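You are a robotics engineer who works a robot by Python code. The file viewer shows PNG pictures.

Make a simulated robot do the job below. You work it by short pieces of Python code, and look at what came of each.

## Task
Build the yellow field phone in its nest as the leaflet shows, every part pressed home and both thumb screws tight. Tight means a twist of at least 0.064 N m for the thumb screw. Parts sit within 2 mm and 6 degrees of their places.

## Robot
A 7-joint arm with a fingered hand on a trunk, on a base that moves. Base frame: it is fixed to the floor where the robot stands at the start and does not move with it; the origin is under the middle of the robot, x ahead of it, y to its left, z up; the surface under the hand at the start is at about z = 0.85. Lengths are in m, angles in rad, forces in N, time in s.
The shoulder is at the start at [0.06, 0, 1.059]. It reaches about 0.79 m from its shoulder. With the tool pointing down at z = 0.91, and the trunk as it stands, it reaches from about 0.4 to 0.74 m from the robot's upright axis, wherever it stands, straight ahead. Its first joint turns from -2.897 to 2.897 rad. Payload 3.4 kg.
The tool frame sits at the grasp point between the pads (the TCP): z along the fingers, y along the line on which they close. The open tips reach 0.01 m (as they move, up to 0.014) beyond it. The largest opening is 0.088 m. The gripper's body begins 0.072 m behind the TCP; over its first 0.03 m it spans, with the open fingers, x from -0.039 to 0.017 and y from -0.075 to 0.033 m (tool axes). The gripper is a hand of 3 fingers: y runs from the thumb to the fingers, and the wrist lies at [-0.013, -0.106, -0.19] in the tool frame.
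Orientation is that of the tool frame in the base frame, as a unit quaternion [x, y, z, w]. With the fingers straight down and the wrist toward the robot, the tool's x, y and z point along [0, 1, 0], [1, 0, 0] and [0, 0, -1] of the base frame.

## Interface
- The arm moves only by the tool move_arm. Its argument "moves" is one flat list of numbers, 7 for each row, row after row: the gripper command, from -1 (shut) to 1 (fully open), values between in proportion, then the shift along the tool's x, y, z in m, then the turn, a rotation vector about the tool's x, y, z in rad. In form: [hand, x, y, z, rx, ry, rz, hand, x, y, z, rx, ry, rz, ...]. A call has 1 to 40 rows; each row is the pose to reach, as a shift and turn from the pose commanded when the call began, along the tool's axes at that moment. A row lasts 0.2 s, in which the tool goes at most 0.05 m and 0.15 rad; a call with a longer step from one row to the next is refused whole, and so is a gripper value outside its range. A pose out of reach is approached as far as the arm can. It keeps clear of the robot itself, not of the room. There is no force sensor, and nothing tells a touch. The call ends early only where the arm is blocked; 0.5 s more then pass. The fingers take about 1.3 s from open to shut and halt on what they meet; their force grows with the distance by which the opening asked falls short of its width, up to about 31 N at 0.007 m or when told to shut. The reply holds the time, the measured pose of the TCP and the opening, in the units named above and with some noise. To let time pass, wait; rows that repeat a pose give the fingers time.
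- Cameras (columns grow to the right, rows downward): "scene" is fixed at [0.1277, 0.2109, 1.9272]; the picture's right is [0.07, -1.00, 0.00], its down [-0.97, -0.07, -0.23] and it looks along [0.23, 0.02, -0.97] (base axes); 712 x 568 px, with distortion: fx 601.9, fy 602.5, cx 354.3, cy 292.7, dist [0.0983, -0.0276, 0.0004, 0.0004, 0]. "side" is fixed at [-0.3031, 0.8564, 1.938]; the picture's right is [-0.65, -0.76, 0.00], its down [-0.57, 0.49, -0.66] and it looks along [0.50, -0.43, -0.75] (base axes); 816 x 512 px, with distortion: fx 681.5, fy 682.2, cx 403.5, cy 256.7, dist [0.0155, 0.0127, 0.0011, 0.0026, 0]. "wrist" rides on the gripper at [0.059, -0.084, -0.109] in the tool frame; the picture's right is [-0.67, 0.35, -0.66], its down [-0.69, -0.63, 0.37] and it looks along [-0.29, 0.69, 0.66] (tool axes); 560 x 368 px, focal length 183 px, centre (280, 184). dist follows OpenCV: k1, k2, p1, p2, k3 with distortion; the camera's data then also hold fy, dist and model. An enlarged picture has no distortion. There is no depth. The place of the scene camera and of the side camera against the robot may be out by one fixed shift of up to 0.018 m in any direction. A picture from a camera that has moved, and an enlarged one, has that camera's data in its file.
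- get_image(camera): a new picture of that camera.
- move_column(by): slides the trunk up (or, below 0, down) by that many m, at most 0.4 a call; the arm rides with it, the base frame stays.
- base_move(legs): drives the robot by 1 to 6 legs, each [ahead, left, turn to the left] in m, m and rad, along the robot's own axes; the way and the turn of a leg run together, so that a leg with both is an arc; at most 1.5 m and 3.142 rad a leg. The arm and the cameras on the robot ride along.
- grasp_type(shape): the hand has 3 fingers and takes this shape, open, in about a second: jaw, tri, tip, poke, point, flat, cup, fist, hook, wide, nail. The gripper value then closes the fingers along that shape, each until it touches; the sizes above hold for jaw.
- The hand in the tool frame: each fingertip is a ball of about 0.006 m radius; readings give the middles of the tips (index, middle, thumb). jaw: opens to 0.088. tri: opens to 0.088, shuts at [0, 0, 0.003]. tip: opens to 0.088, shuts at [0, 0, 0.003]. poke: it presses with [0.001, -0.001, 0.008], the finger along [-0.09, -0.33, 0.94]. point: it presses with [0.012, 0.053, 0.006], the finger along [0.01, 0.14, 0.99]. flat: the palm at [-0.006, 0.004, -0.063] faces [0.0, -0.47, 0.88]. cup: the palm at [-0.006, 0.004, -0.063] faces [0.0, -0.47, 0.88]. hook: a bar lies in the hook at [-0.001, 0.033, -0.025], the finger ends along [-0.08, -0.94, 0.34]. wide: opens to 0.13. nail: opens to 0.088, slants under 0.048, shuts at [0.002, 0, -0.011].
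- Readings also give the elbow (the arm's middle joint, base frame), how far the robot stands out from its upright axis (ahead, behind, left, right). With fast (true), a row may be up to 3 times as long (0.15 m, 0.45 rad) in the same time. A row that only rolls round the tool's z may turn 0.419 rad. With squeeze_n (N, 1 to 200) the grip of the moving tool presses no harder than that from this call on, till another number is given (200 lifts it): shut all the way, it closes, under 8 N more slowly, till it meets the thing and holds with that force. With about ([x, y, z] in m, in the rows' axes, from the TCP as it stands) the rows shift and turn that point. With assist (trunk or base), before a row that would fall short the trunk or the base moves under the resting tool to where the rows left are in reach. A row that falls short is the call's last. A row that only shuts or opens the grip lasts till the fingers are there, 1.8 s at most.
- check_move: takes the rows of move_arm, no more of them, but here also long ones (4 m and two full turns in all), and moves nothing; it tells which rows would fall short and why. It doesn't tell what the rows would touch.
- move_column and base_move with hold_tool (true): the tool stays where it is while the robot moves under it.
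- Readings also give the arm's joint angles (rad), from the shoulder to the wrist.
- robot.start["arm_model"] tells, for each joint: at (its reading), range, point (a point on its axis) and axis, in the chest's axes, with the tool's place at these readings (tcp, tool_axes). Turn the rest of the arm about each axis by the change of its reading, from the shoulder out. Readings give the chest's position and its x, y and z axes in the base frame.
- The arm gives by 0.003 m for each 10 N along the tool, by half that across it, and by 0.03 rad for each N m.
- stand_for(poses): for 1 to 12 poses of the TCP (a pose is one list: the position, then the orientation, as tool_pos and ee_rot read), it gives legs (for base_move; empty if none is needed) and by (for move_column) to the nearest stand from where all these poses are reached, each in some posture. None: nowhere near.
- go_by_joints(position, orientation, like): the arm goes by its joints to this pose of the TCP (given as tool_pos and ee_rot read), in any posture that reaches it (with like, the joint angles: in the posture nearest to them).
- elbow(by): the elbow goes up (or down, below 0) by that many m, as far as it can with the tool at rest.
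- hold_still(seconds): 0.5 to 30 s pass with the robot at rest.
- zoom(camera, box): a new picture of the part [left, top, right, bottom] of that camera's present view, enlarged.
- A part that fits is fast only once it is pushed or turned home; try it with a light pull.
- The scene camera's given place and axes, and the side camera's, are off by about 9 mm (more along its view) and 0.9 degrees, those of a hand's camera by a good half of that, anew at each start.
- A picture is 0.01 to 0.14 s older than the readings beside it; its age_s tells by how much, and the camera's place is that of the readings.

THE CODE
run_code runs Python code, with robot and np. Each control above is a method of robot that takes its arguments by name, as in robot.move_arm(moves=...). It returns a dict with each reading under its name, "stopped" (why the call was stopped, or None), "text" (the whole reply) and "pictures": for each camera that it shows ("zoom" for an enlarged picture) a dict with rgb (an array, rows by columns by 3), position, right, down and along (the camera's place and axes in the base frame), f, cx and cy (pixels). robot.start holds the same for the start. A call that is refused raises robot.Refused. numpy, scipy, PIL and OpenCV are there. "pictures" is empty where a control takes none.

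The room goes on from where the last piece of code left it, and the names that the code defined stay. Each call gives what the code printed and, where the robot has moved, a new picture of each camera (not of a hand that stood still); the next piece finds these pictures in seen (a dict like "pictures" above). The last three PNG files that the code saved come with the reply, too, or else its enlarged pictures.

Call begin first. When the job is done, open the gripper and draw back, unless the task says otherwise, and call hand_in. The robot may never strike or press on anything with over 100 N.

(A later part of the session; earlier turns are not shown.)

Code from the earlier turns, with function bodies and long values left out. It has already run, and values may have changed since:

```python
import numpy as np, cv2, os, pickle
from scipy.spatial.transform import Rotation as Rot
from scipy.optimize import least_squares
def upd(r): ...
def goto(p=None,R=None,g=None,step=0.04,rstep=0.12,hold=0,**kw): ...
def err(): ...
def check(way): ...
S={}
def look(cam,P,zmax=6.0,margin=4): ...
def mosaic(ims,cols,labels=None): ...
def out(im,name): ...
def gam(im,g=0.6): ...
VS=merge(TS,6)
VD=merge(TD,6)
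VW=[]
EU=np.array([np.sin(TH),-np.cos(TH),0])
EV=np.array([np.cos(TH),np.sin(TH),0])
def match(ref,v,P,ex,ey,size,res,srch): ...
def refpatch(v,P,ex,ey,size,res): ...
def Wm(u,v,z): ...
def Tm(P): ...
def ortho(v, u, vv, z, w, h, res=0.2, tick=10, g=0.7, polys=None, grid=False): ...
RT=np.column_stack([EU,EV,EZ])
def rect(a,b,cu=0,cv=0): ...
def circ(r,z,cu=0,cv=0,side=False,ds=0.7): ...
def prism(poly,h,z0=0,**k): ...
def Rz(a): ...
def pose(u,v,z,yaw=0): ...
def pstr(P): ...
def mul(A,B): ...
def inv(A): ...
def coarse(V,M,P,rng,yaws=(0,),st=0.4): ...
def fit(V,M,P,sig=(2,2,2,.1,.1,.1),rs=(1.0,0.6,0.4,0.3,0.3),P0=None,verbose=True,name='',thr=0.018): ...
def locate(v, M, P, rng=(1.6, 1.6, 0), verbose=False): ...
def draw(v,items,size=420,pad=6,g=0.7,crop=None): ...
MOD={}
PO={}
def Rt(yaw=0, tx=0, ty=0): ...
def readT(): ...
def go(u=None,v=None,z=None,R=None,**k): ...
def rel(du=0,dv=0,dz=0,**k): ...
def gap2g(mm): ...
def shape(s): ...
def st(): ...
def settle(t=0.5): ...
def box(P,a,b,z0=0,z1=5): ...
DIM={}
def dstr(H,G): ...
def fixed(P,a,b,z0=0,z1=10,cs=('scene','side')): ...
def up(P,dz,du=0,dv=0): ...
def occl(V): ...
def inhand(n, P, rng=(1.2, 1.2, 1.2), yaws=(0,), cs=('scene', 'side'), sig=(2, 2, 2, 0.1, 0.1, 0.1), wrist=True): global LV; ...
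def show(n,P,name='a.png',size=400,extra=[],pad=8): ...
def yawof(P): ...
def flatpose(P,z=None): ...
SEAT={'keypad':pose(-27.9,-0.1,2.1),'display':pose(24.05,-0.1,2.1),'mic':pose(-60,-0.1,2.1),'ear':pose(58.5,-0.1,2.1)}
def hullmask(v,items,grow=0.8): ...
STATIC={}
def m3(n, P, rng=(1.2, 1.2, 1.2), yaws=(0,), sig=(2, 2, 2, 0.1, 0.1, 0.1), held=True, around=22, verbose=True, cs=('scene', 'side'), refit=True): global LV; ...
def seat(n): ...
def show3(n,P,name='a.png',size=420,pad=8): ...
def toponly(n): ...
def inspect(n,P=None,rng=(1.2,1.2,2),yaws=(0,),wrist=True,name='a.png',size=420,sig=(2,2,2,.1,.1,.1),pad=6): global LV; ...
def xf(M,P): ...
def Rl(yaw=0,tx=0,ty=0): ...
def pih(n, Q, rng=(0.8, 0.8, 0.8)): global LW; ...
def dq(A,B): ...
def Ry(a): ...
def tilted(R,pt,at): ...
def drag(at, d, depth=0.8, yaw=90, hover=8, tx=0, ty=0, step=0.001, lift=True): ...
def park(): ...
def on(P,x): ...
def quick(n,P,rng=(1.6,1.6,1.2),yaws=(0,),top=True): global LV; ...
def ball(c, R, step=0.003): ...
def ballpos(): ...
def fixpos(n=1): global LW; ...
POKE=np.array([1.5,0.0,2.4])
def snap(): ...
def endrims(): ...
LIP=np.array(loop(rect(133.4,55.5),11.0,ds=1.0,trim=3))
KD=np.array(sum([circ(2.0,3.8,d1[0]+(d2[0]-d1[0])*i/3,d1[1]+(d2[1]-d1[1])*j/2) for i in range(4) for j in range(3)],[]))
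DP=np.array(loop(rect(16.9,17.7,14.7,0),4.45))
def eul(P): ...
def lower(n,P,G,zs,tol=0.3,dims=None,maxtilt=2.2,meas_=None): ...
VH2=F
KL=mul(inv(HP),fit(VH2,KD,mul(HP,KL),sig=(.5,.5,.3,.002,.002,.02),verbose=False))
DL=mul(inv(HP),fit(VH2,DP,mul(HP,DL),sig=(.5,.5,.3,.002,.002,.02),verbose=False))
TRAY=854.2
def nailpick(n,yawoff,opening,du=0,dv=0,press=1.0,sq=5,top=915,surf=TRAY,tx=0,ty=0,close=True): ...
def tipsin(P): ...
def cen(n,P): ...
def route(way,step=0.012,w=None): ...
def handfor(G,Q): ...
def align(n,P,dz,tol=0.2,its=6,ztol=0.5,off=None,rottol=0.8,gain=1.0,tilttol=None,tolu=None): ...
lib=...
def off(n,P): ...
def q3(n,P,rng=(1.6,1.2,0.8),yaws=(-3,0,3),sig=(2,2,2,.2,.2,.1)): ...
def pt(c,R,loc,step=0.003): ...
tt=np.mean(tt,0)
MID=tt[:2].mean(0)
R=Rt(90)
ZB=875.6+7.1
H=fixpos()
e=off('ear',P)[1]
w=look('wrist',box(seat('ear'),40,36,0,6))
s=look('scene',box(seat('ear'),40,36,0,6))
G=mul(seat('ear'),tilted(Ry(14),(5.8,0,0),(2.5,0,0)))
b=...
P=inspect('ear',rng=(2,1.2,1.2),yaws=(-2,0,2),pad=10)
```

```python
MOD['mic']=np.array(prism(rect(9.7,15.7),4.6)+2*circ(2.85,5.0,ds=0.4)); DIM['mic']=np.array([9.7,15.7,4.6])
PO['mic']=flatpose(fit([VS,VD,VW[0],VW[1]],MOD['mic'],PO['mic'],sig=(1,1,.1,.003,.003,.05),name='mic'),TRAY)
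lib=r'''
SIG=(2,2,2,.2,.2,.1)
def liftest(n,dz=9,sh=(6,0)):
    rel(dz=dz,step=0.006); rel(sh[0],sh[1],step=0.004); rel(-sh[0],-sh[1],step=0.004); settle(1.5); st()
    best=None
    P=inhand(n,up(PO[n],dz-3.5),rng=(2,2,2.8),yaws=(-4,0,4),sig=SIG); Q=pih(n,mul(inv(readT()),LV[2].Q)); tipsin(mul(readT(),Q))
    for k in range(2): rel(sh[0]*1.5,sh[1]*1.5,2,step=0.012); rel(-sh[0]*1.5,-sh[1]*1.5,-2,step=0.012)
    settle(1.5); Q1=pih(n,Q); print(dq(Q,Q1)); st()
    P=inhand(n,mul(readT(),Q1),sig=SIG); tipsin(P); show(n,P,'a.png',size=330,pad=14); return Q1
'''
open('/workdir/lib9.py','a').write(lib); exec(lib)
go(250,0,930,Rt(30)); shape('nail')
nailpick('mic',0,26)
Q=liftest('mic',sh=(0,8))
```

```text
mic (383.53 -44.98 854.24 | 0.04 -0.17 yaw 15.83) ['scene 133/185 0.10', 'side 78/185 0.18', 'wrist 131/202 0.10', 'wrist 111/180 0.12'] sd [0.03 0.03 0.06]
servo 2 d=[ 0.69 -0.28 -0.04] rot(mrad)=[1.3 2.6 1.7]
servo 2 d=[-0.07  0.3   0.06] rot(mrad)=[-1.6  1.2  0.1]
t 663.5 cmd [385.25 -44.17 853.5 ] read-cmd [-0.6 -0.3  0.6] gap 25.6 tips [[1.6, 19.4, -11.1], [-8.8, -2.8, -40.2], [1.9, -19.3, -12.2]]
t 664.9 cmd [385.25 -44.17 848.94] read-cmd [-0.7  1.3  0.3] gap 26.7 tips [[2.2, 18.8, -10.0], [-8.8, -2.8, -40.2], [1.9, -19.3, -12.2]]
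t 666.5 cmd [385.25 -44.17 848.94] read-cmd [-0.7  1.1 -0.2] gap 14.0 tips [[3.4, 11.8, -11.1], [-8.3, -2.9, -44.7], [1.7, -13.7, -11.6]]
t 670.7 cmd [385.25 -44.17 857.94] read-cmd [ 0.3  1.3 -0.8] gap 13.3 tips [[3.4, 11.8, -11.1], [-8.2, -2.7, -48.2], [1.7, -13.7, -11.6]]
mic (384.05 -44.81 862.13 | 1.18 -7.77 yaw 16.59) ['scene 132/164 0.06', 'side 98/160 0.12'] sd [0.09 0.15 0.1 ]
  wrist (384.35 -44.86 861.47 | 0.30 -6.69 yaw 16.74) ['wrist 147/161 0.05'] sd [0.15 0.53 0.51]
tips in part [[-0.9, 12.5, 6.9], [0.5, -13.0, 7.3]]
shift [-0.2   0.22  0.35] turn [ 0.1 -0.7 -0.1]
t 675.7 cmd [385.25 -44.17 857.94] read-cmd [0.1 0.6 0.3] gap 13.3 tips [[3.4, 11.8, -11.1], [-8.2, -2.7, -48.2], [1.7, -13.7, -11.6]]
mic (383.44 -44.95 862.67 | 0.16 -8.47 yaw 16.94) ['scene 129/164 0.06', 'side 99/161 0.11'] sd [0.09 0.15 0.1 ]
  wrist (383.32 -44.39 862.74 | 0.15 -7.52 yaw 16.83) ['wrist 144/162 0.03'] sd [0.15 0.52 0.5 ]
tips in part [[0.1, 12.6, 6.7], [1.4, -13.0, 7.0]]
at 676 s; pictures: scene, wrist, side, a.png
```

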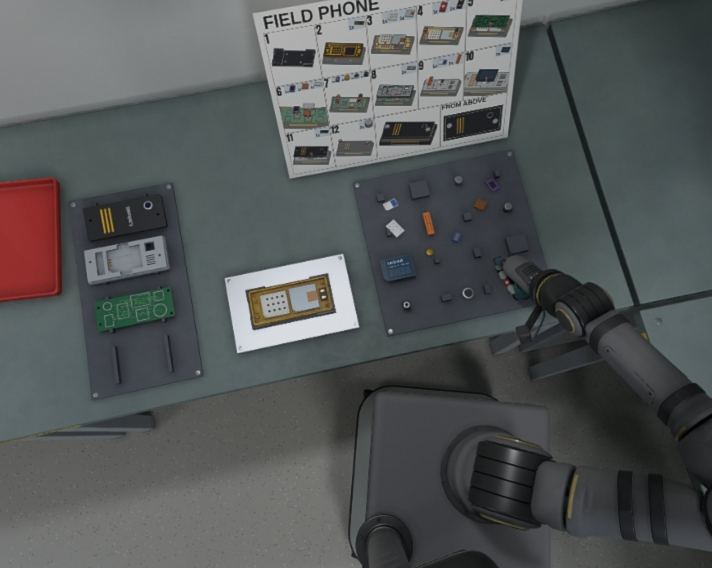

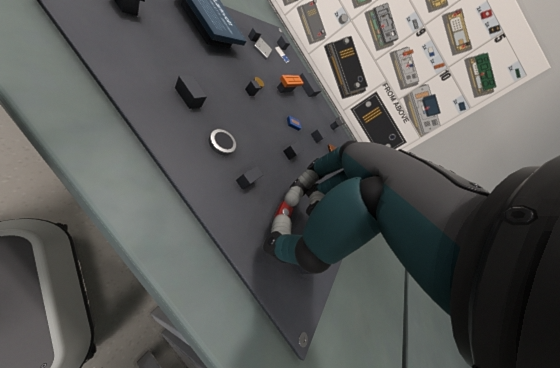

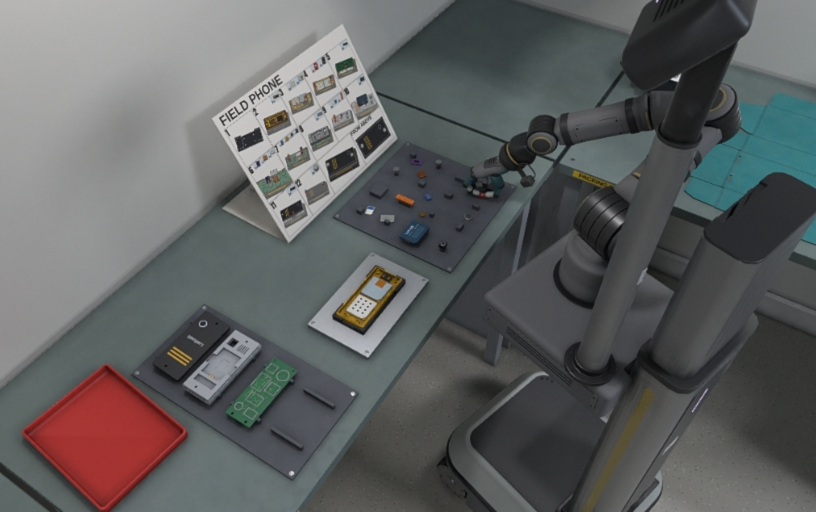

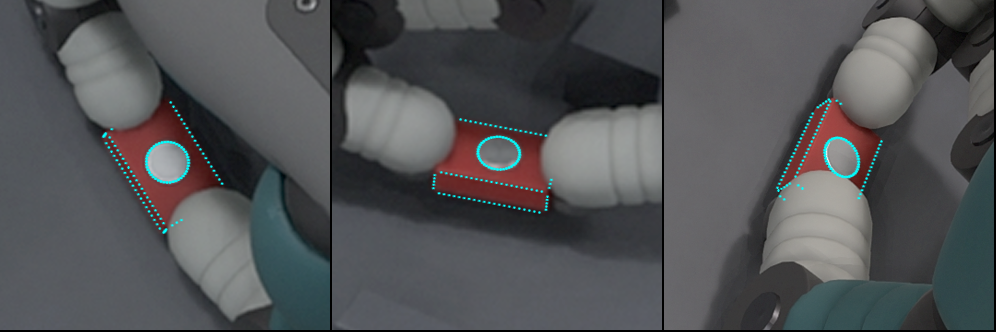

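```python
print(S['r']['elbow'])
SEAT['mic']=pose(-60.05,-0.15,1.8); OFF=pose(12.8,0,0)
G=mul(up(seat('mic'),3.5),OFF); p,R=handfor(up(G,9),Q); print(p,np.degrees(Rot.from_matrix(Rl(0).T@RT.T@R).as_rotvec()))
c=Tm(S['cp']); R1=S['cR']
route([((c[0],c[1],886),R1),((250,-10,888),Rt(10)),((120,0,890),R),((p[0],p[1],890),R),(p,R)],w=8); st(); print(S['r']['elbow'])
P=m3('mic',up(G,9),rng=(2,2,2),yaws=(-4,0,4),sig=SIG)
P=align('mic',P,3.5+3.0,off=OFF,tol=0.35,tolu=1,rottol=1.2,its=3); st()
show3('mic',P,pad=20)
```

```text
[0.0968, -0.2305, 1.1784]
[-46.7815   0.341  879.7395] [0.0617 7.3532 0.6401]
t 687.6 cmd [-46.78   0.34 879.74] read-cmd [-1.2 -0.1  0.4] gap 11.0 tips [[2.9, 10.6, -11.0], [-8.2, -2.7, -48.2], [3.2, -12.5, -11.2]]
[0.2845, 0.0609, 1.2275]
mic off seat (13.05 -0.14 11.09 | -1.89 -6.76 yaw -2.83) abs (-47.31 -0.21 882.32 | -1.94 -6.67 yaw -2.67) ['scene 14/143 0.10', 'side 88/155 0.11', 'wrist 74/109 0.07'] sd [0.13 0.21 0.21]
mic off seat (12.92 -0.89 6.72 | -1.40 -2.69 yaw 4.28) abs (-47.53 -0.96 877.99 | -0.96 -2.94 yaw 4.98) ['scene 21/161 0.28', 'side 91/134 0.09', 'wrist 66/98 0.11'] sd [0.09 0.14 0.12]
mic off seat (13.80 -0.28 6.16 | -3.49 -3.98 yaw 0.13) abs (-46.78 -0.39 877.48 | -3.45 -4.01 yaw 0.45) ['scene 19/161 0.12', 'side 111/157 0.08', 'wrist 98/147 0.08'] sd [0.09 0.13 0.12]
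mic off seat (14.44 -1.00 7.42 | -3.12 2.61 yaw -1.48) abs (-46.39 -1.13 878.75 | -3.17 2.62 yaw -1.25) ['scene 38/131 0.11', 'side 119/160 0.08', 'wrist 114/155 0.06'] sd [0.07 0.11 0.09]
t 692.7 cmd [-47.15   1.07 875.2 ] read-cmd [ 0.3 -0.4  0.5] gap 11.2 tips [[2.8, 10.4, -10.3], [-8.2, -2.7, -48.2], [0.9, -13.1, -10.1]]
at 693 s; pictures: scene, wrist, side, a.png
```

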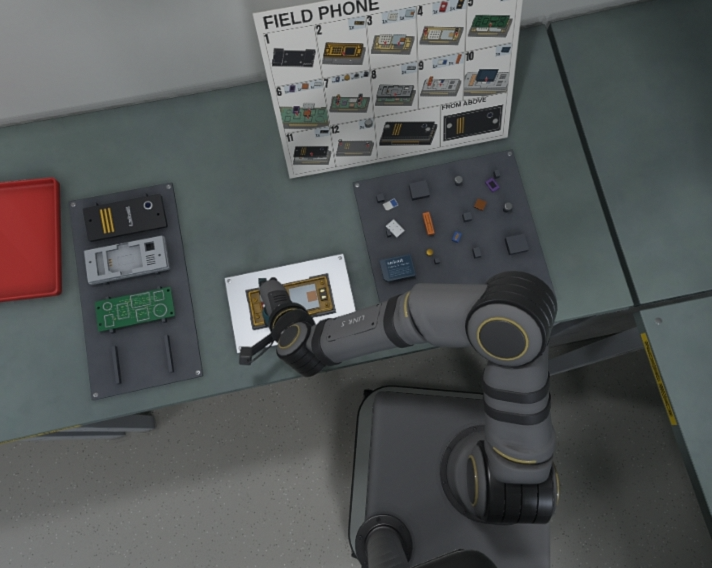

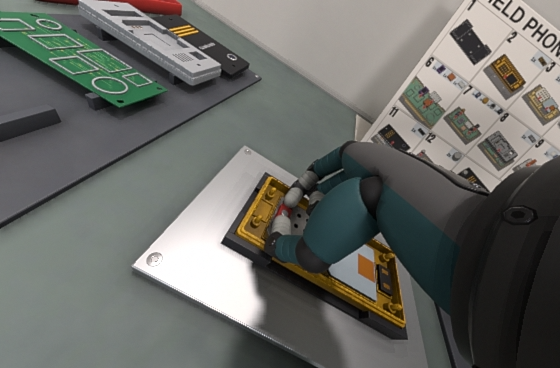

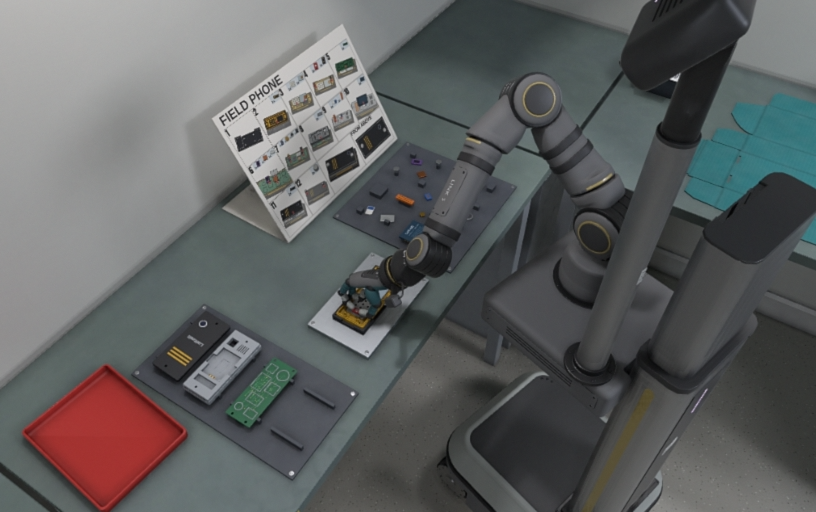

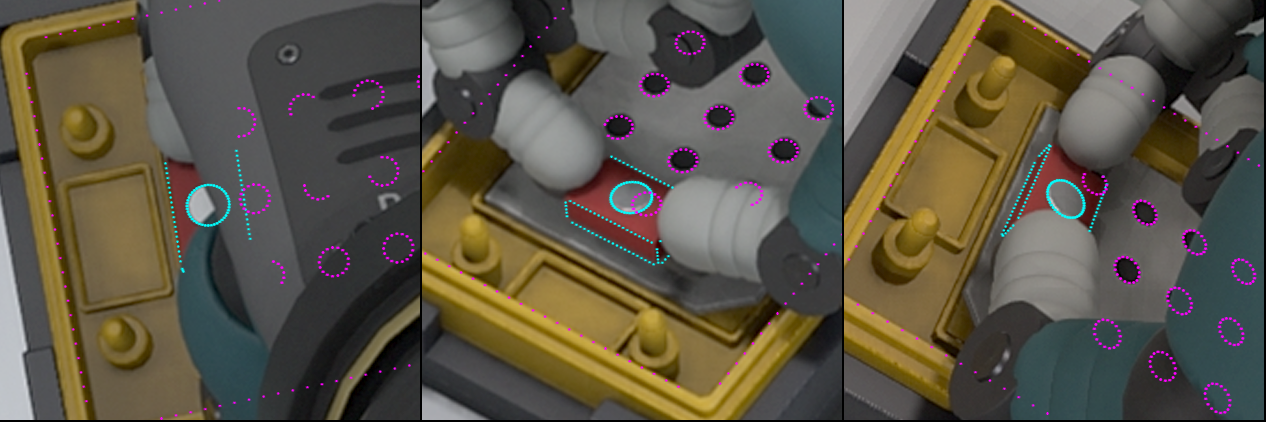

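```python
P=align('mic',P,3.5+1.0,off=OFF,tol=0.3,tolu=0.7,rottol=2.0,tilttol=4,its=4)
rel(dz=-(off('mic',P)[1][2]-3.2),step=0.001); settle(); P=m3('mic',up(P,-1),sig=SIG); st()
goto(g=gap2g(21),hold=4); settle(); st(); rel(dz=16,step=0.004); go(-20,40,918,Rt(90),step=0.02); settle()
P=inspect('mic',flatpose(P,874.8),rng=(2,2,0.4),yaws=(-6,-3,0,3,6),pad=16,sig=(2,2,.3,.03,.03,.1))
```

```text
mic off seat (13.50 -0.21 5.49 | -4.59 0.35 yaw -1.01) abs (-47.46 -0.33 876.81 | -4.70 0.31 yaw -0.69) ['scene 43/132 0.10', 'side 111/158 0.09', 'wrist 91/124 0.08'] sd [0.08 0.13 0.1 ]
mic off seat (13.43 0.05 7.29 | -2.22 2.86 yaw -2.50) abs (-47.64 -0.06 878.60 | -2.05 2.95 yaw -2.18) ['scene 41/133 0.10', 'side 112/163 0.07', 'wrist 117/145 0.06'] sd [0.06 0.11 0.09]
mic off seat (13.25 -0.33 6.93 | -4.03 2.73 yaw -1.86) abs (-47.82 -0.46 878.25 | -3.98 2.75 yaw -1.53) ['scene 55/131 0.07', 'side 105/163 0.10', 'wrist 96/131 0.06'] sd [0.07 0.12 0.09]
mic off seat (13.61 -0.49 6.55 | -5.72 3.11 yaw -1.59) abs (-47.49 -0.55 877.87 | -5.55 3.20 yaw -1.39) ['scene 54/129 0.07', 'side 112/157 0.07', 'wrist 83/99 0.07'] sd [0.08 0.11 0.09]
mic off seat (13.64 -0.67 6.40 | -7.03 3.09 yaw -1.46) abs (-47.51 -0.70 877.72 | -7.00 3.16 yaw -1.20) ['scene 47/133 0.10', 'side 109/157 0.09', 'wrist 76/104 0.08'] sd [0.08 0.12 0.1 ]
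t 699.6 cmd [-49.36   2.25 863.19] read-cmd [ 1.3 -2.7 11.7] gap 10.7 tips [[2.9, 11.0, -10.5], [-8.2, -2.7, -48.2], [4.5, -11.8, -12.7]]
t 702.4 cmd [-49.36   2.25 863.19] read-cmd [ 1.   2.1 13. ] gap 24.6 tips [[2.4, 14.7, -10.4], [-8.2, -2.7, -48.2], [3.8, -17.2, -13.5]]
mic off seat (13.80 1.16 3.14 | 0.26 0.27 yaw 2.77) abs (-46.99 0.93 874.44 | 0.33 0.31 yaw 2.99) ['scene 118/154 0.08', 'side 134/154 0.06', 'wrist 138/154 0.06'] sd [0.06 0.06 0.04]
at 708 s; pictures: scene, wrist, side, a.png
```

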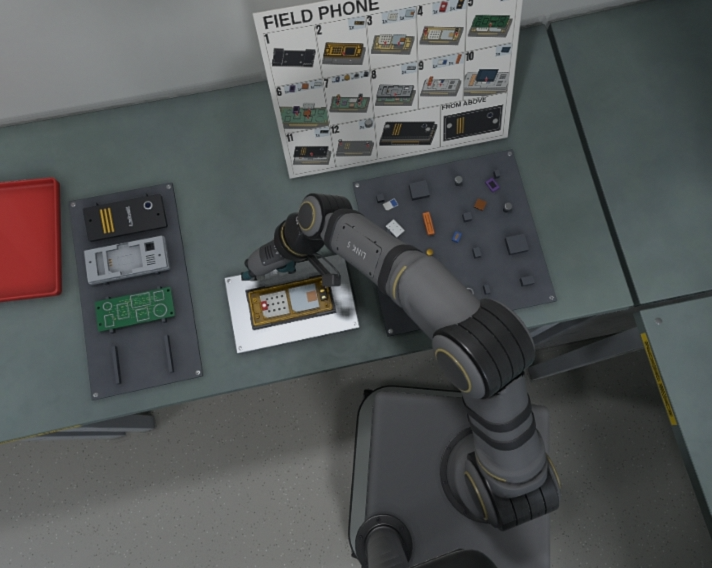

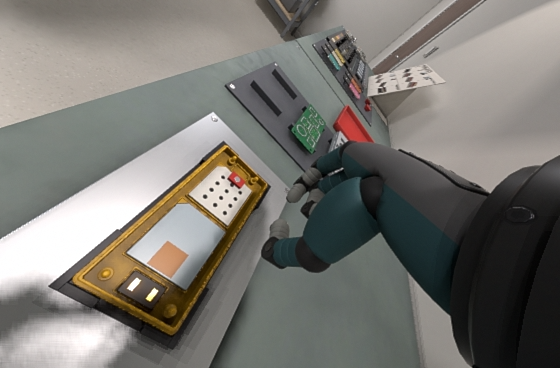

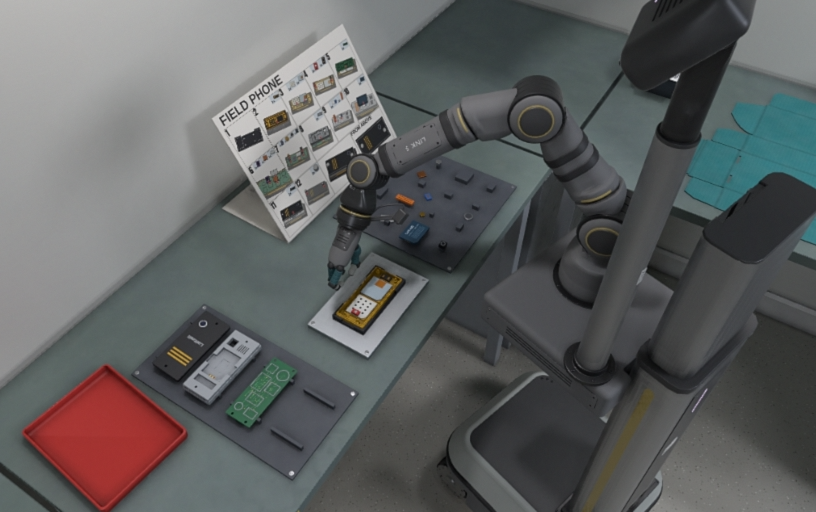

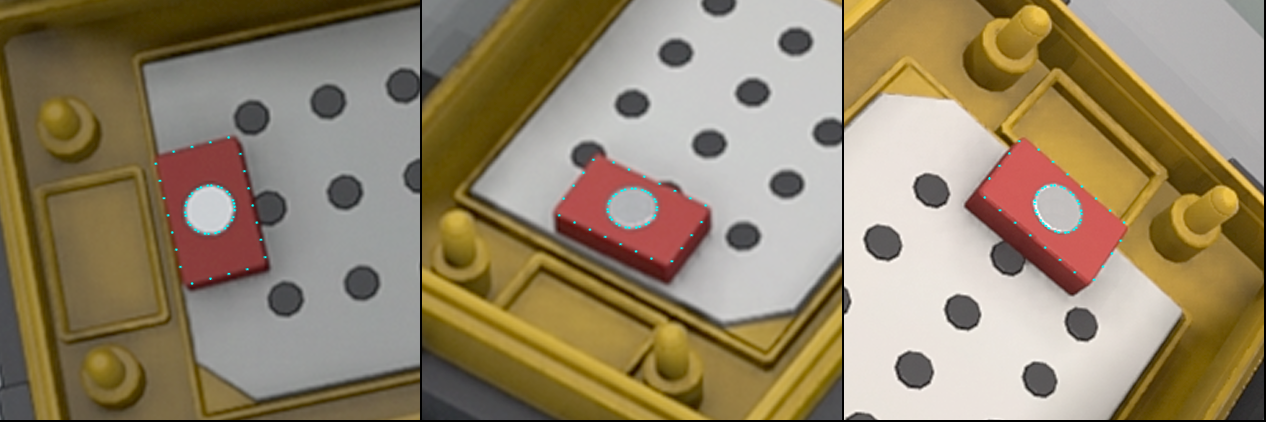

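```python
src=open('/workdir/lib9.py').read().replace("        if not bad.any() and not tb.any(): break\n","        if not bad.any() and not tb.any(): break\n        if Tm(S['p'])[2]-Tm(S['cp'])[2]>STATIC.get('zb',0)+2.2 and d[2]<0: print('BLOCKED from below'); break\n")
lib=r'''
def nudge(n,P,dirn,done,zb,side=0.0,yaw=90,half=None,stp=0.5,maxn=10,gapo=2.0,tx=0,ty=0):
    # push part n along dirn (unit, table uv) with the poke ball until done(P); side: offset of the contact to the left of the push line
    d=np.array([*dirn,0.]); l=np.array([-d[1],d[0],0]); dl=P[0].T@d
    half=half if half is not None else abs(dl[0])*DIM[n][0]/2*(abs(dl[0])>0.7)+abs(dl[1])*DIM[n][1]/2*(abs(dl[1])>0.7)
    dz=zb-(P[1][2]+DIM[n][2]); r=np.sqrt(36-max(dz,0)**2); c=P[1]-d*(half+r+gapo)+l*side; R=Rt(yaw,tx,ty)
    ball((c[0],c[1],max(zb+14,min(ballpos()[2],905))),R,0.012); ball((c[0],c[1],zb+3),R,0.004); settle()
    H=fixpos(); b=on(H,POKE); rel(c[0]-b[0],c[1]-b[1],zb-b[2],step=0.0015); rel(*(d*(gapo-0.6)),step=0.001); settle()
    for k in range(maxn):
        P=q3(n,P,rng=(0.8,0.8,0.4),yaws=(-2,0,2),sig=(2,2,.3,.03,.03,.1))
        if done(P): break
        rel(*(d*stp),step=0.001); settle()
    rel(*(-d*2),step=0.001); rel(dz=12,step=0.004); return P
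'''
open('/workdir/lib9.py','w').write(src+lib); exec(src+lib)
shape('poke')
P=nudge('mic',P,(0,-1),lambda P: off('mic',P)[1][1]<0.3,874.4+7.1,side=0.0,stp=0.45)
go(-20,40,918,Rt(90),step=0.02); settle()
P=inspect('mic',P,rng=(1.2,1.2,0.4),yaws=(-3,0,3),pad=12,sig=(2,2,.3,.03,.03,.1),size=330)
```

```text
mic off seat (13.55 1.24 3.23 | 2.16 0.38 yaw 3.64) abs (-47.05 0.90 874.52 | 2.29 0.52 yaw 3.95) ['scene 104/174 0.12', 'side 82/202 0.16', 'wrist 102/202 0.14'] sd [0.07 0.06 0.06]
mic off seat (13.54 1.24 3.27 | 2.56 0.05 yaw 3.91) abs (-47.12 0.93 874.56 | 2.59 0.09 yaw 4.25) ['scene 96/176 0.13', 'side 82/202 0.17', 'wrist 106/202 0.13'] sd [0.07 0.06 0.06]
mic off seat (13.93 0.57 3.04 | 2.19 -0.98 yaw 1.83) abs (-46.60 0.30 874.32 | 2.34 -0.52 yaw 1.93) ['scene 92/170 0.13', 'side 84/198 0.18', 'wrist 85/198 0.17'] sd [0.07 0.06 0.06]
mic off seat (13.96 0.58 3.17 | 2.18 -0.97 yaw 2.80) abs (-46.96 0.34 874.45 | 2.22 -0.80 yaw 3.02) ['scene 111/166 0.10', 'side 80/191 0.18', 'wrist 36/193 0.22'] sd [0.07 0.07 0.06]
mic off seat (13.94 -0.31 3.28 | 3.99 -1.69 yaw 3.37) abs (-47.05 -0.44 874.56 | 3.71 -1.17 yaw 3.48) ['scene 92/169 0.13', 'side 76/197 0.17', 'wrist 97/197 0.13'] sd [0.07 0.06 0.06]
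mic off seat (13.96 -0.74 4.03 | 1.01 0.06 yaw 2.65) abs (-46.73 -0.58 875.35 | 0.59 0.28 yaw 2.69) ['scene 31/154 0.27', 'side 134/154 0.06', 'wrist 130/154 0.05'] sd [0.06 0.06 0.04]
at 725 s; pictures: scene, wrist, side, a.png
```

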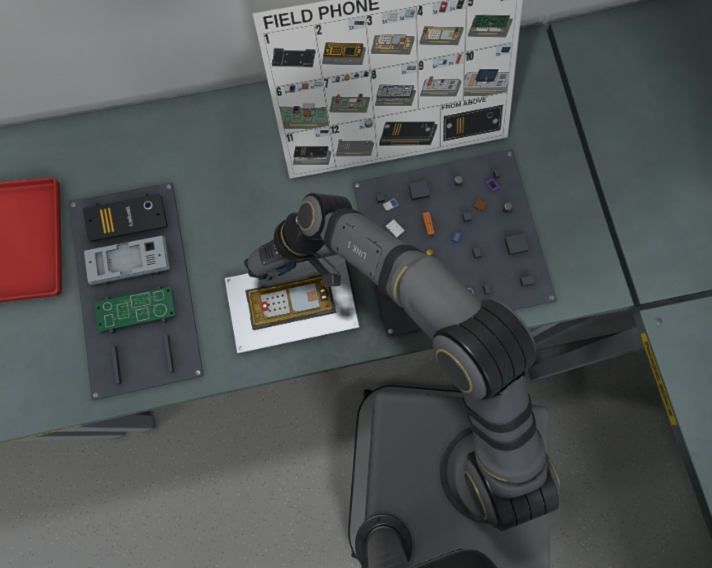

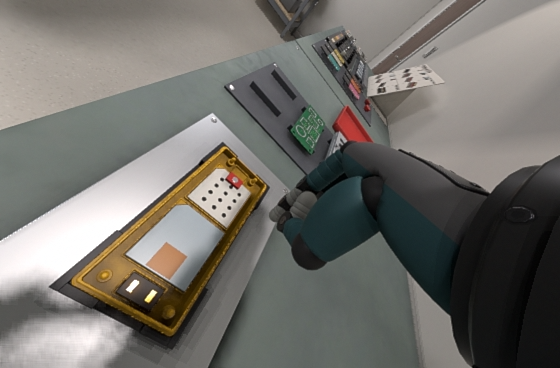

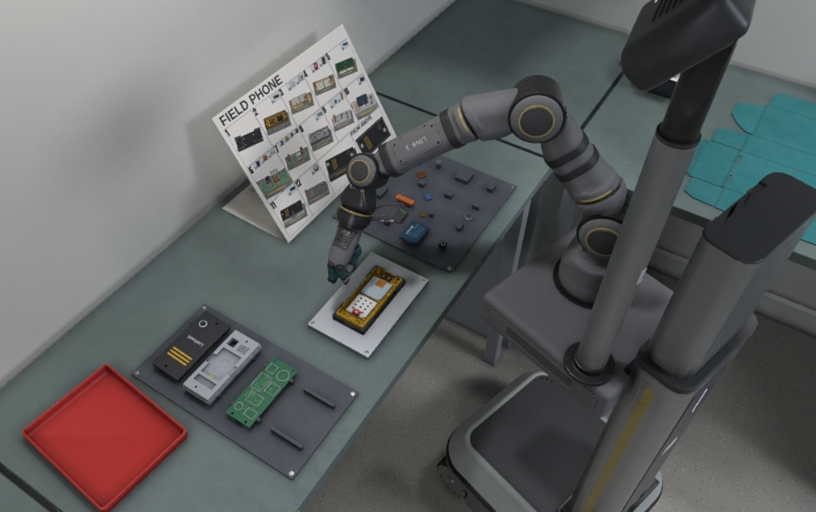

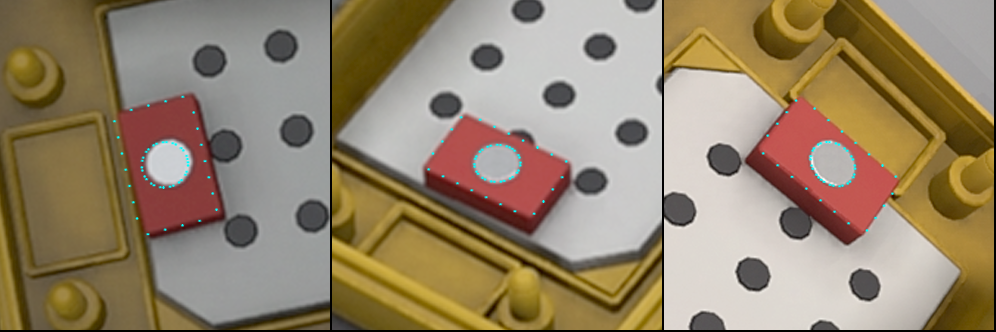

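```python
lib=r'''
REF={}
def setref(F,P,pts): REF.update(V={v.cam:v for v in F},P=P,pts=[np.array(p,float) for p in pts])
def trackstatic(F,size=10,res=0.2,verbose=False):
    A=[];B=[]
    for v in F:
        if v.cam not in REF['V']: continue
        for x in REF['pts']:
            X=on(REF['P'],x); rf=refpatch(REF['V'][v.cam],Wm(*X),EU,EV,size/1000,res/1000)
            Q,s=match(rf,v,Wm(*X),EU,EV,size/1000,res/1000,0.002)
            if Q is not None and s>0.8: A.append(X[:2]); B.append(Tm(Q)[:2])
    if len(A)<2: print('static: too few patches'); return STATIC['P']
    A,B=np.array(A),np.array(B); c=REF['P'][1][:2]; y0=np.radians(yawof(STATIC['P'])-yawof(REF['P']))
    f=lambda x: np.r_[((A+x[:2]+x[2]*np.stack([-(A-c)[:,1],(A-c)[:,0]],1)-B)/0.06).ravel(),(x[2]-y0)/0.005]
    x=least_squares(f,np.r_[np.median(B-A,0),y0],loss='cauchy').x
    STATIC['P']=(Rz(x[2])@REF['P'][0],REF['P'][1]+[x[0],x[1],0])
    if verbose: print('static',pstr(STATIC['P']),len(A),(np.median(abs(f(x)))*0.06).round(3))
    return STATIC['P']
def m3(n,P,rng=(1.2,1.2,1.2),yaws=(0,),sig=(2,2,2,.1,.1,.1),held=True,around=None,verbose=True,top=False,wrist=True):
    global LV
    a,b,h=DIM[n]; F=fixed(P,a,b,0,h); around=around or STATIC.get('around',40); trackstatic(F); M=toponly(n) if top else MOD[n]
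    w=look('wrist',box(P,a+4,b+4,-2,h)+box(seat(n),a+around,min(b+around,62),-2,4)) if wrist else None; LV=F+([w] if w is not None else [])
    if held: occl(LV)
    if w is not None:
        w.mask=hullmask(w,[(MOD[n],P)]+STATIC.get('hide',[]),grow=1.5); w.H=locate(w,STATIC['M'],STATIC['P'],rng=(1.6,1.6,0.8)); w.mask=None
    Q=coarse(LV,M,P,rng,yaws); Q=fit(LV,M,Q,sig=sig,P0=P,rs=(1.0,0.7,0.5,0.35,0.3),verbose=False)
    if verbose: fit(LV,M,Q,sig=sig,P0=P,rs=(0.3,),name=n+' off seat '+pstr(mul(inv(seat(n)),Q))+' abs')
    return Q
def inspect(n,P=None,rng=(1.2,1.2,2),yaws=(0,),wrist=True,name='a.png',size=330,sig=(2,2,2,.1,.1,.1),pad=8):
    Q=m3(n,seat(n) if P is None else P,rng,yaws,sig,top=True,wrist=wrist)
    if name: out(mosaic([draw(v,[(toponly(n)[::3],Q)],size=size,pad=pad) for v in LV],3),name)
    return Q
'''
open('/workdir/lib9.py','a').write(lib); exec(lib)
hpts=[(-61.1,15.1,8),(-61.1,-15.1,8),(61.1,21,8),(61.1,-21,8)]+[(su*67,sv*28,11) for su in(-1,1) for sv in(-1,1)]
# leave the nest out of the corner patches by keeping them small and inside
hpts=hpts[:4]+[(su*64.5,sv*25.5,9) for su in(-1,1) for sv in(-1,1)]
setref(VH2,pose(-0.74,0.12,869.5,0.12),hpts)
F=fixed(STATIC['P'],140,62); HP=trackstatic(F,verbose=True)
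KL=mul(inv(HP),fit(F,KD,mul(HP,KL),sig=(.5,.5,.1,.002,.002,.02),verbose=False)); DL=mul(inv(HP),fit(F,DP,mul(HP,DL),sig=(.5,.5,.1,.002,.002,.02),verbose=False)); print(pstr(KL),pstr(DL))
STATIC['M']=np.vstack([xf(KD,KL),xf(KD,KL),xf(DP,DL),xf(DP,DL),LIP[::2]])
P=inspect('mic',flatpose(P,874.45),rng=(1.2,1.2,0),yaws=(-3,0,3),pad=12,sig=(2,2,.1,.01,.01,.1),name=None)
out(np.hstack([ortho(v,-55,0,873.2,36,30,0.07,tick=5,polys=[([tuple(on(seat('mic'),(x,y,1.9))) for x,y in rect(12,18)],(0,0,255)),([tuple(on(P,(x,y,4.6))) for x,y in rect(9.7,15.7)],(0,255,0))]) for v in LV[::2]]),'a.png')
```

```text
static (-0.14 0.12 869.50 | 0.00 0.00 yaw -0.03) 13 0.007
(-27.89 0.52 1.72 | 0.05 -0.05 yaw 0.01) (24.57 -0.02 2.17 | 0.05 0.00 yaw 0.11)
mic off seat (14.00 -0.22 3.14 | 0.17 0.04 yaw 3.37) abs (-46.20 -0.22 874.44 | 0.17 0.05 yaw 3.37) ['scene 111/154 0.09', 'side 137/154 0.08', 'wrist 128/154 0.08'] sd [0.05 0.05 0.04]
at 725 s; pictures: a.png
```

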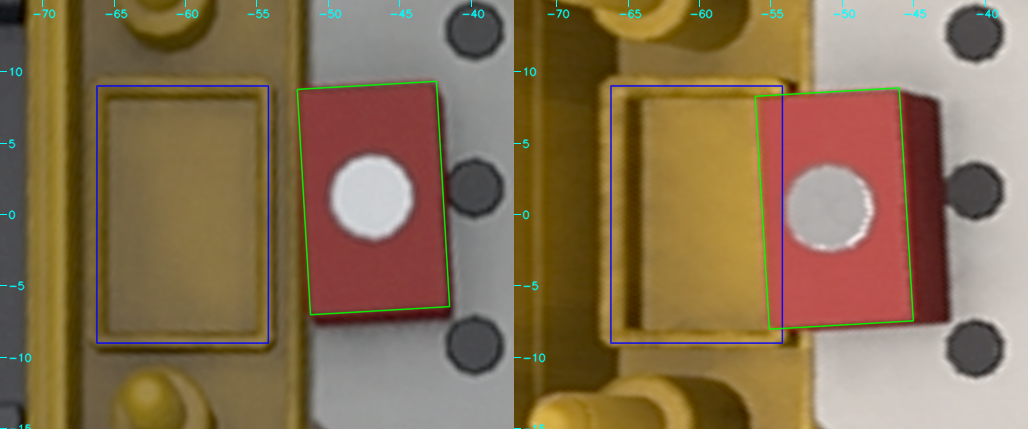

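```python
shape('tri'); goto(g=gap2g(60),hold=1)
R=Rt(-90); e=on(P,(4.85,0,0)); ZB=874.45+7.2; e[1]=P[1][1]
t=np.array([e[0]+8.5,e[1],ZB])-(RT.T@R)@MID
route([((-20,20,925),Rt(0)),((t[0],t[1],920),R),((t[0],t[1],t[2]+3),R)],step=0.02); print(S['r']['joint angles'],S['r']['elbow'])
H=fixpos(); b=on(H,MID); print(b.round(2),dstr(H,readT()))
rel(e[0]+8.0-b[0],e[1]-b[1],ZB-b[2],step=0.001); settle(); st()
FS=(2,2,.2,.02,.02,.1)
for k in range(3):
    rel(du=-1.5,step=0.001); settle(); P=q3('mic',up(P,0,0.0 if k==0 else -1.0),rng=(1.2,0.8,0),sig=FS); print('  balls',on(LV[2].H,MID).round(1))
show3('mic',P,pad=16,size=380)
```

```text
Traceback (most recent call last):
  File "code85", line 5, in <module>
    route([((-20,20,925),Rt(0)),((t[0],t[1],920),R),((t[0],t[1],t[2]+3),R)],step=0.02); print(S['r']['joint angles'],S['r']['elbow'])
    ~~~~~^^^^^^^^^^^^^^^^^^^^^^^^^^^^^^^^^^^^^^^^^^^^^^^^^^^^^^^^^^^^^^^^^^^^^^^^^^^^^
RuntimeError: would fall short: row 1, 2, 3 (row 1: the arm would meet the robot's body; short by 0.004 m and 0.297 rad; another posture of the arm reaches the last pose; with assist the robot looks for a place from which the rows are in reach)
fingertips at the last pose, as now bent (base frame): [[0.357, 0.383, 0.885], [0.344, 0.378, 0.885], [0.33, 0.45, 0.885]]
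at 728 s; pictures: scene, wrist, side
```

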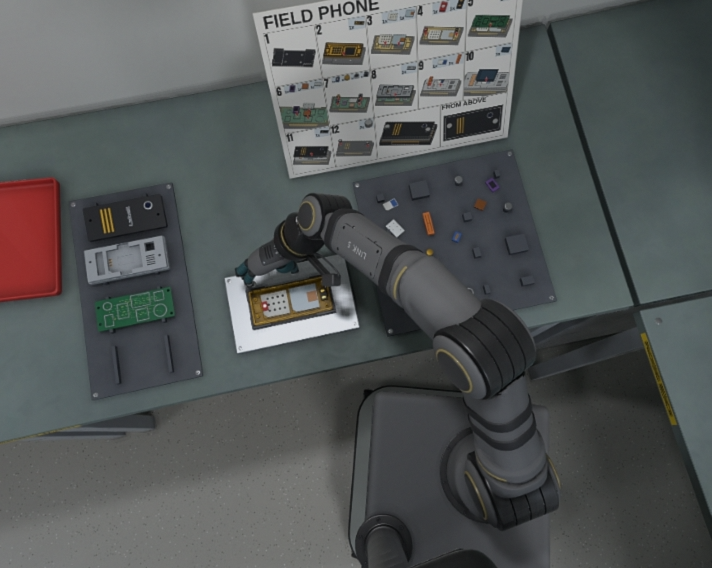

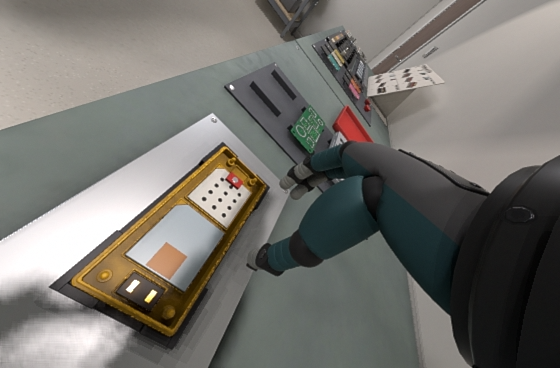

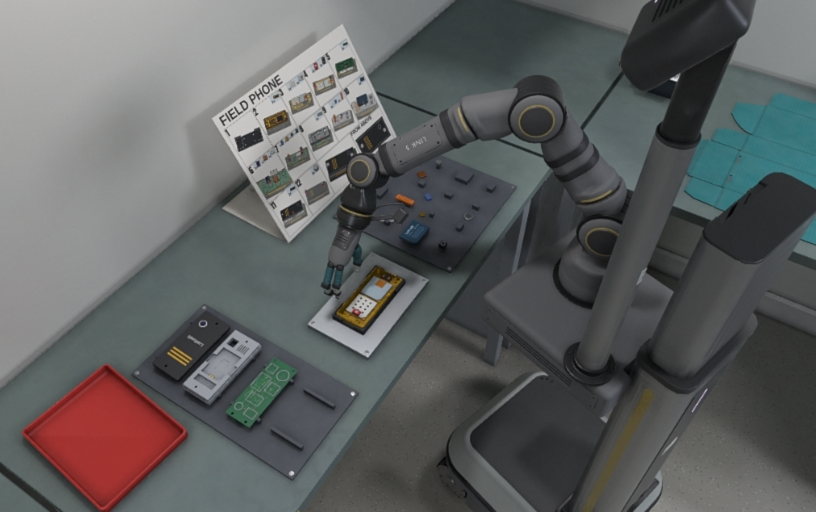

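```python
print(S['r']['joint angles'],S['r']['elbow'])
fin=[((t[0],t[1],920),R),((t[0],t[1],t[2]),R),((t[0]-18,t[1],t[2]),R)]
for nm,way in dict(a=[((100,40,925),Rt(90)),((100,40,925),Rt(0)),((60,20,925),Rt(-90))],b=[((250,40,930),Rt(60)),((200,40,930),Rt(-20)),((100,20,925),Rt(-90))],c=[((-20,80,925),Rt(45)),((-20,80,925),Rt(-45))],d=[((-80,40,925),Rt(45)),((-80,40,925),Rt(-45))]).items():
    print(nm,check([(Wm(*p),R_) for p,R_ in way+fin]).split('\n')[0])
```

```text
[-0.445, 0.56, 0.318, 1.637, -2.525, -0.794, 1.574] [0.2452, 0.0792, 1.2552]
a would fall short: row 3, 4, 5, 6 (row 3: the arm would meet the robot's body; short by 0.045 m and 1.571 rad; another posture of the arm reaches the last pose; with assist the robot looks for a place from which the rows are in reach)
b would fall short: row 3, 4, 5, 6 (row 3: joint 7 at its end (1 is at the shoulder); short by 0.088 m and 1.065 rad; another posture of the arm reaches the last pose; with assist the robot looks for a place from which the rows are in reach)
c would fall short: row 2, 3, 4, 5 (row 2: joint 7 at its end (1 is at the shoulder); short by 0.0 m and 0.803 rad; another posture of the arm reaches the last pose; with assist the robot looks for a place from which the rows are in reach)
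d would fall short: row 2, 3, 4, 5 (row 2: the arm would meet the robot's body; short by 0.0 m and 1.065 rad; another posture of the arm reaches the last pose; with assist the robot looks for a place from which the rows are in reach)
at 728 s; pictures: scene, wrist, side
```

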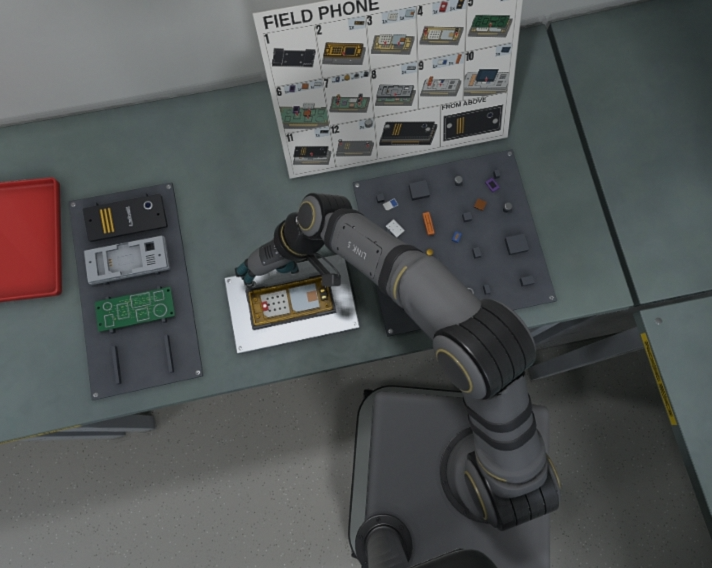

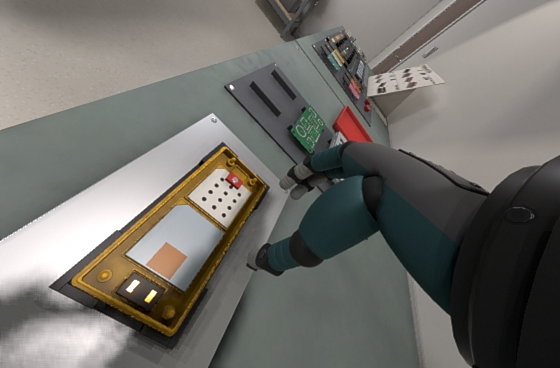

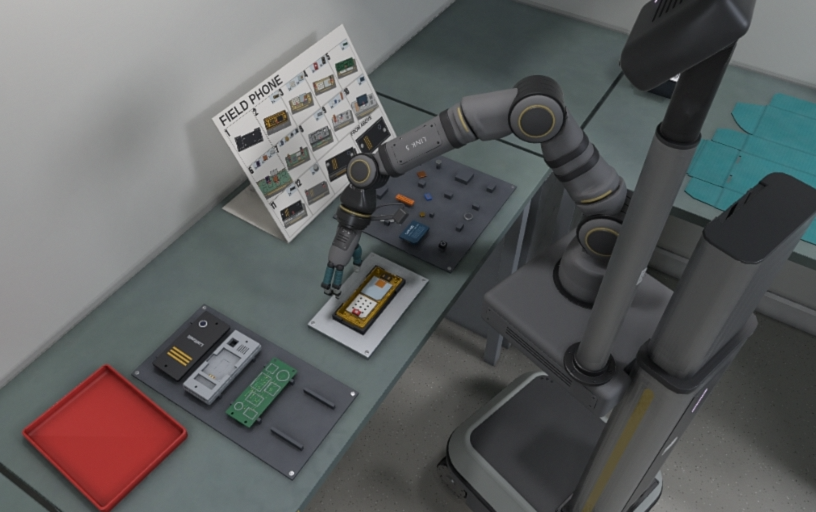

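```python
lib=r'''
def unflip(u=0,v=-10,z=1030,yaw=30,like=(-0.7,0.2,0,1.8,0,0.8,0)):
    go(z=z-30,step=0.03); p=Wm(u,v,z); R=Rt(yaw)
    upd(robot.go_by_joints(position=[float(x) for x in p],orientation=[float(x) for x in Rot.from_matrix(R).as_quat()],like=list(like))); settle()
    S['cp'],S['cR']=p,R; print('joints',S['r']['joint angles'],err())
'''
open('/workdir/lib9.py','a').write(lib); exec(lib)
unflip()
route([((-40,20,960),Rt(-30)),((t[0],t[1],920),R),((t[0],t[1],t[2]+3),R)],step=0.02); print(S['r']['joint angles'],S['r']['elbow'])
H=fixpos(); b=on(H,MID); print(b.round(2),dstr(H,readT()))
rel(e[0]+8.0-b[0],e[1]-b[1],ZB-b[2],step=0.001); settle(); st()
FS=(2,2,.2,.02,.02,.1)
for k in range(3):
    rel(du=-1.5,step=0.001); settle(); P=q3('mic',up(P,0,0.0 if k==0 else -1.0),rng=(1.2,0.8,0),sig=FS); print('  balls',on(LV[2].H,MID).round(1))
show3('mic',P,pad=16,size=380)
```

```text
joints [-0.85, -0.051, 0.091, 2.032, -0.143, 0.522, 0.234] (array([-0.1167,  0.2566, -0.6   ]), array([ 3.338 ,  2.9776, -5.0011]))
[-1.189, 1.052, 0.033, 0.859, -0.41, 1.758, 2.524] [0.1916, 0.2275, 1.1499]
[-32.62  -1.   885.32] d=[ 0.96  1.31 -0.02] rot(mrad)=[ 0.1 -1.  -0.1]
t 742.8 cmd [-69.39   0.54 884.25] read-cmd [-0.1 -0.1  0.6] gap 62.2 tips [[7.3, 35.5, 2.6], [-8.5, 35.7, 3.1], [0.1, -36.2, 3.3]]
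mic off seat (13.84 -0.27 3.11 | 1.08 -2.48 yaw 2.82) abs (-46.45 -0.46 874.41 | 1.05 -2.47 yaw 2.79) ['scene 25/180 0.26', 'side 101/202 0.15', 'wrist 79/202 0.16'] sd [0.07 0.06 0.06]
  balls [-35.    0.9 882.7]
mic off seat (13.84 -0.31 3.18 | 1.85 -3.94 yaw 2.99) abs (-46.49 -0.50 874.48 | 1.92 -3.93 yaw 3.15) ['scene 39/172 0.16', 'side 106/197 0.14', 'wrist 94/201 0.14'] sd [0.07 0.06 0.06]
  balls [-35.8   0.8 883. ]
mic off seat (12.45 -0.88 3.23 | 2.00 -4.37 yaw 3.34) abs (-47.98 -0.92 874.53 | 1.98 -4.35 yaw 3.31) ['scene 52/153 0.12', 'side 108/180 0.12', 'wrist 65/188 0.19'] sd [0.08 0.06 0.06]
  balls [-37.8   0.9 882.6]
at 747 s; pictures: scene, wrist, side, a.png
```

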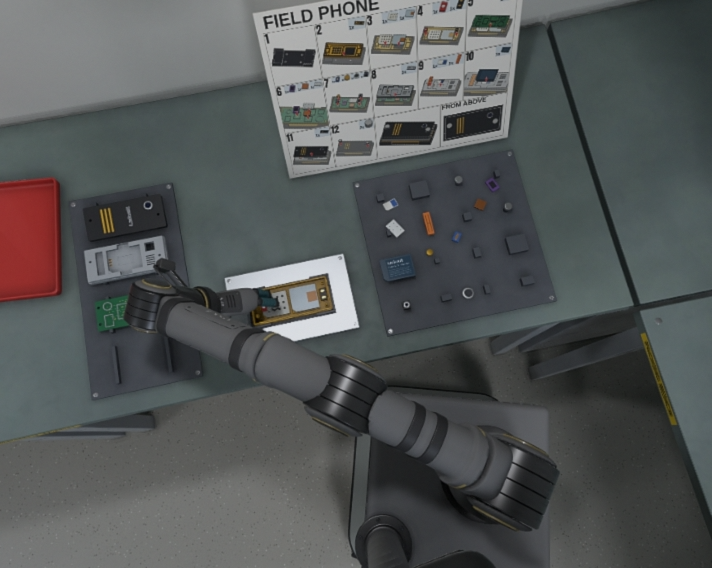

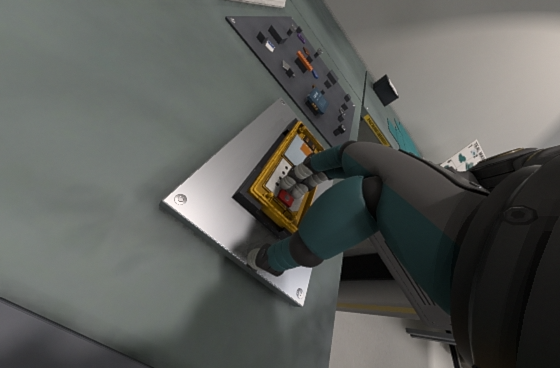

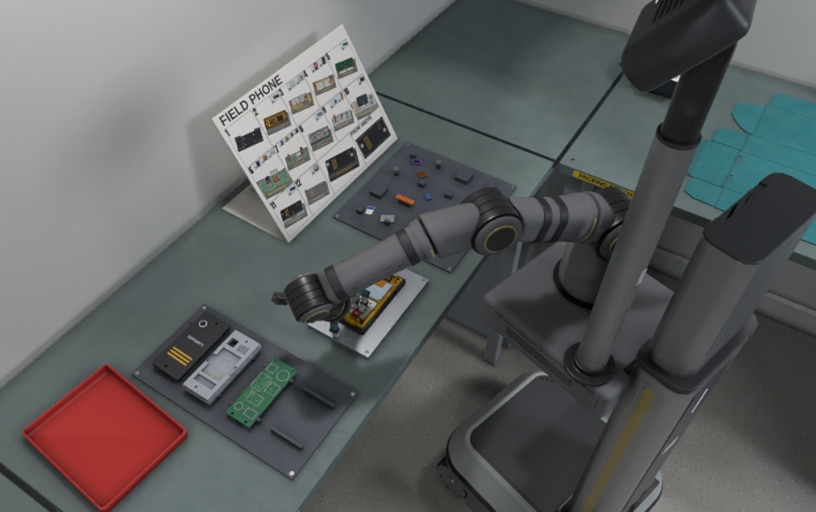

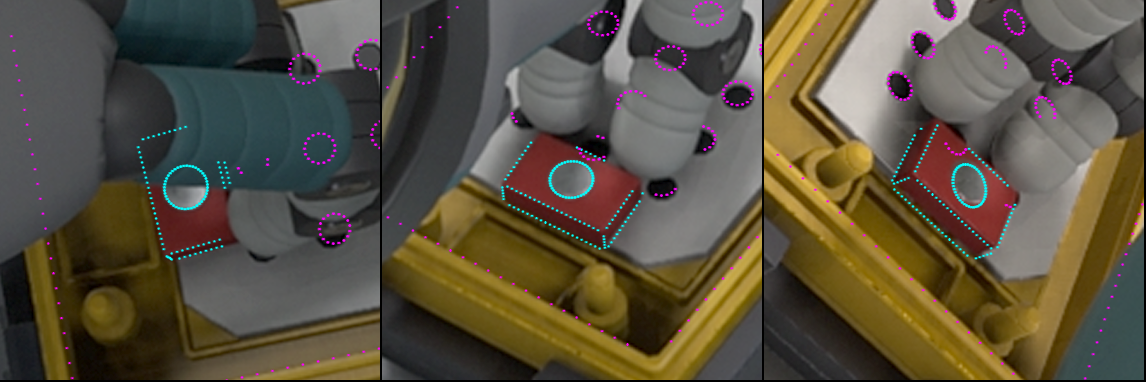

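```python
CP=Tm(S['cp']).copy(); rel(du=2,step=0.001); rel(dz=14,step=0.004); rel(du=20,dv=35,dz=10,step=0.015); settle()
P=inspect('mic',flatpose(P,874.45),rng=(1.6,1.6,0),yaws=(-4,-2,0,2),pad=12,sig=(2,2,.1,.01,.01,.1))
```

```text
mic off seat (12.28 -0.83 3.17 | 0.19 -0.28 yaw 3.21) abs (-48.05 -0.85 874.48 | 0.21 -0.29 yaw 3.25) ['scene 80/154 0.08', 'side 136/154 0.06', 'wrist 5/154 0.14'] sd [0.06 0.06 0.07]
at 751 s; pictures: scene, wrist, side, a.png
```

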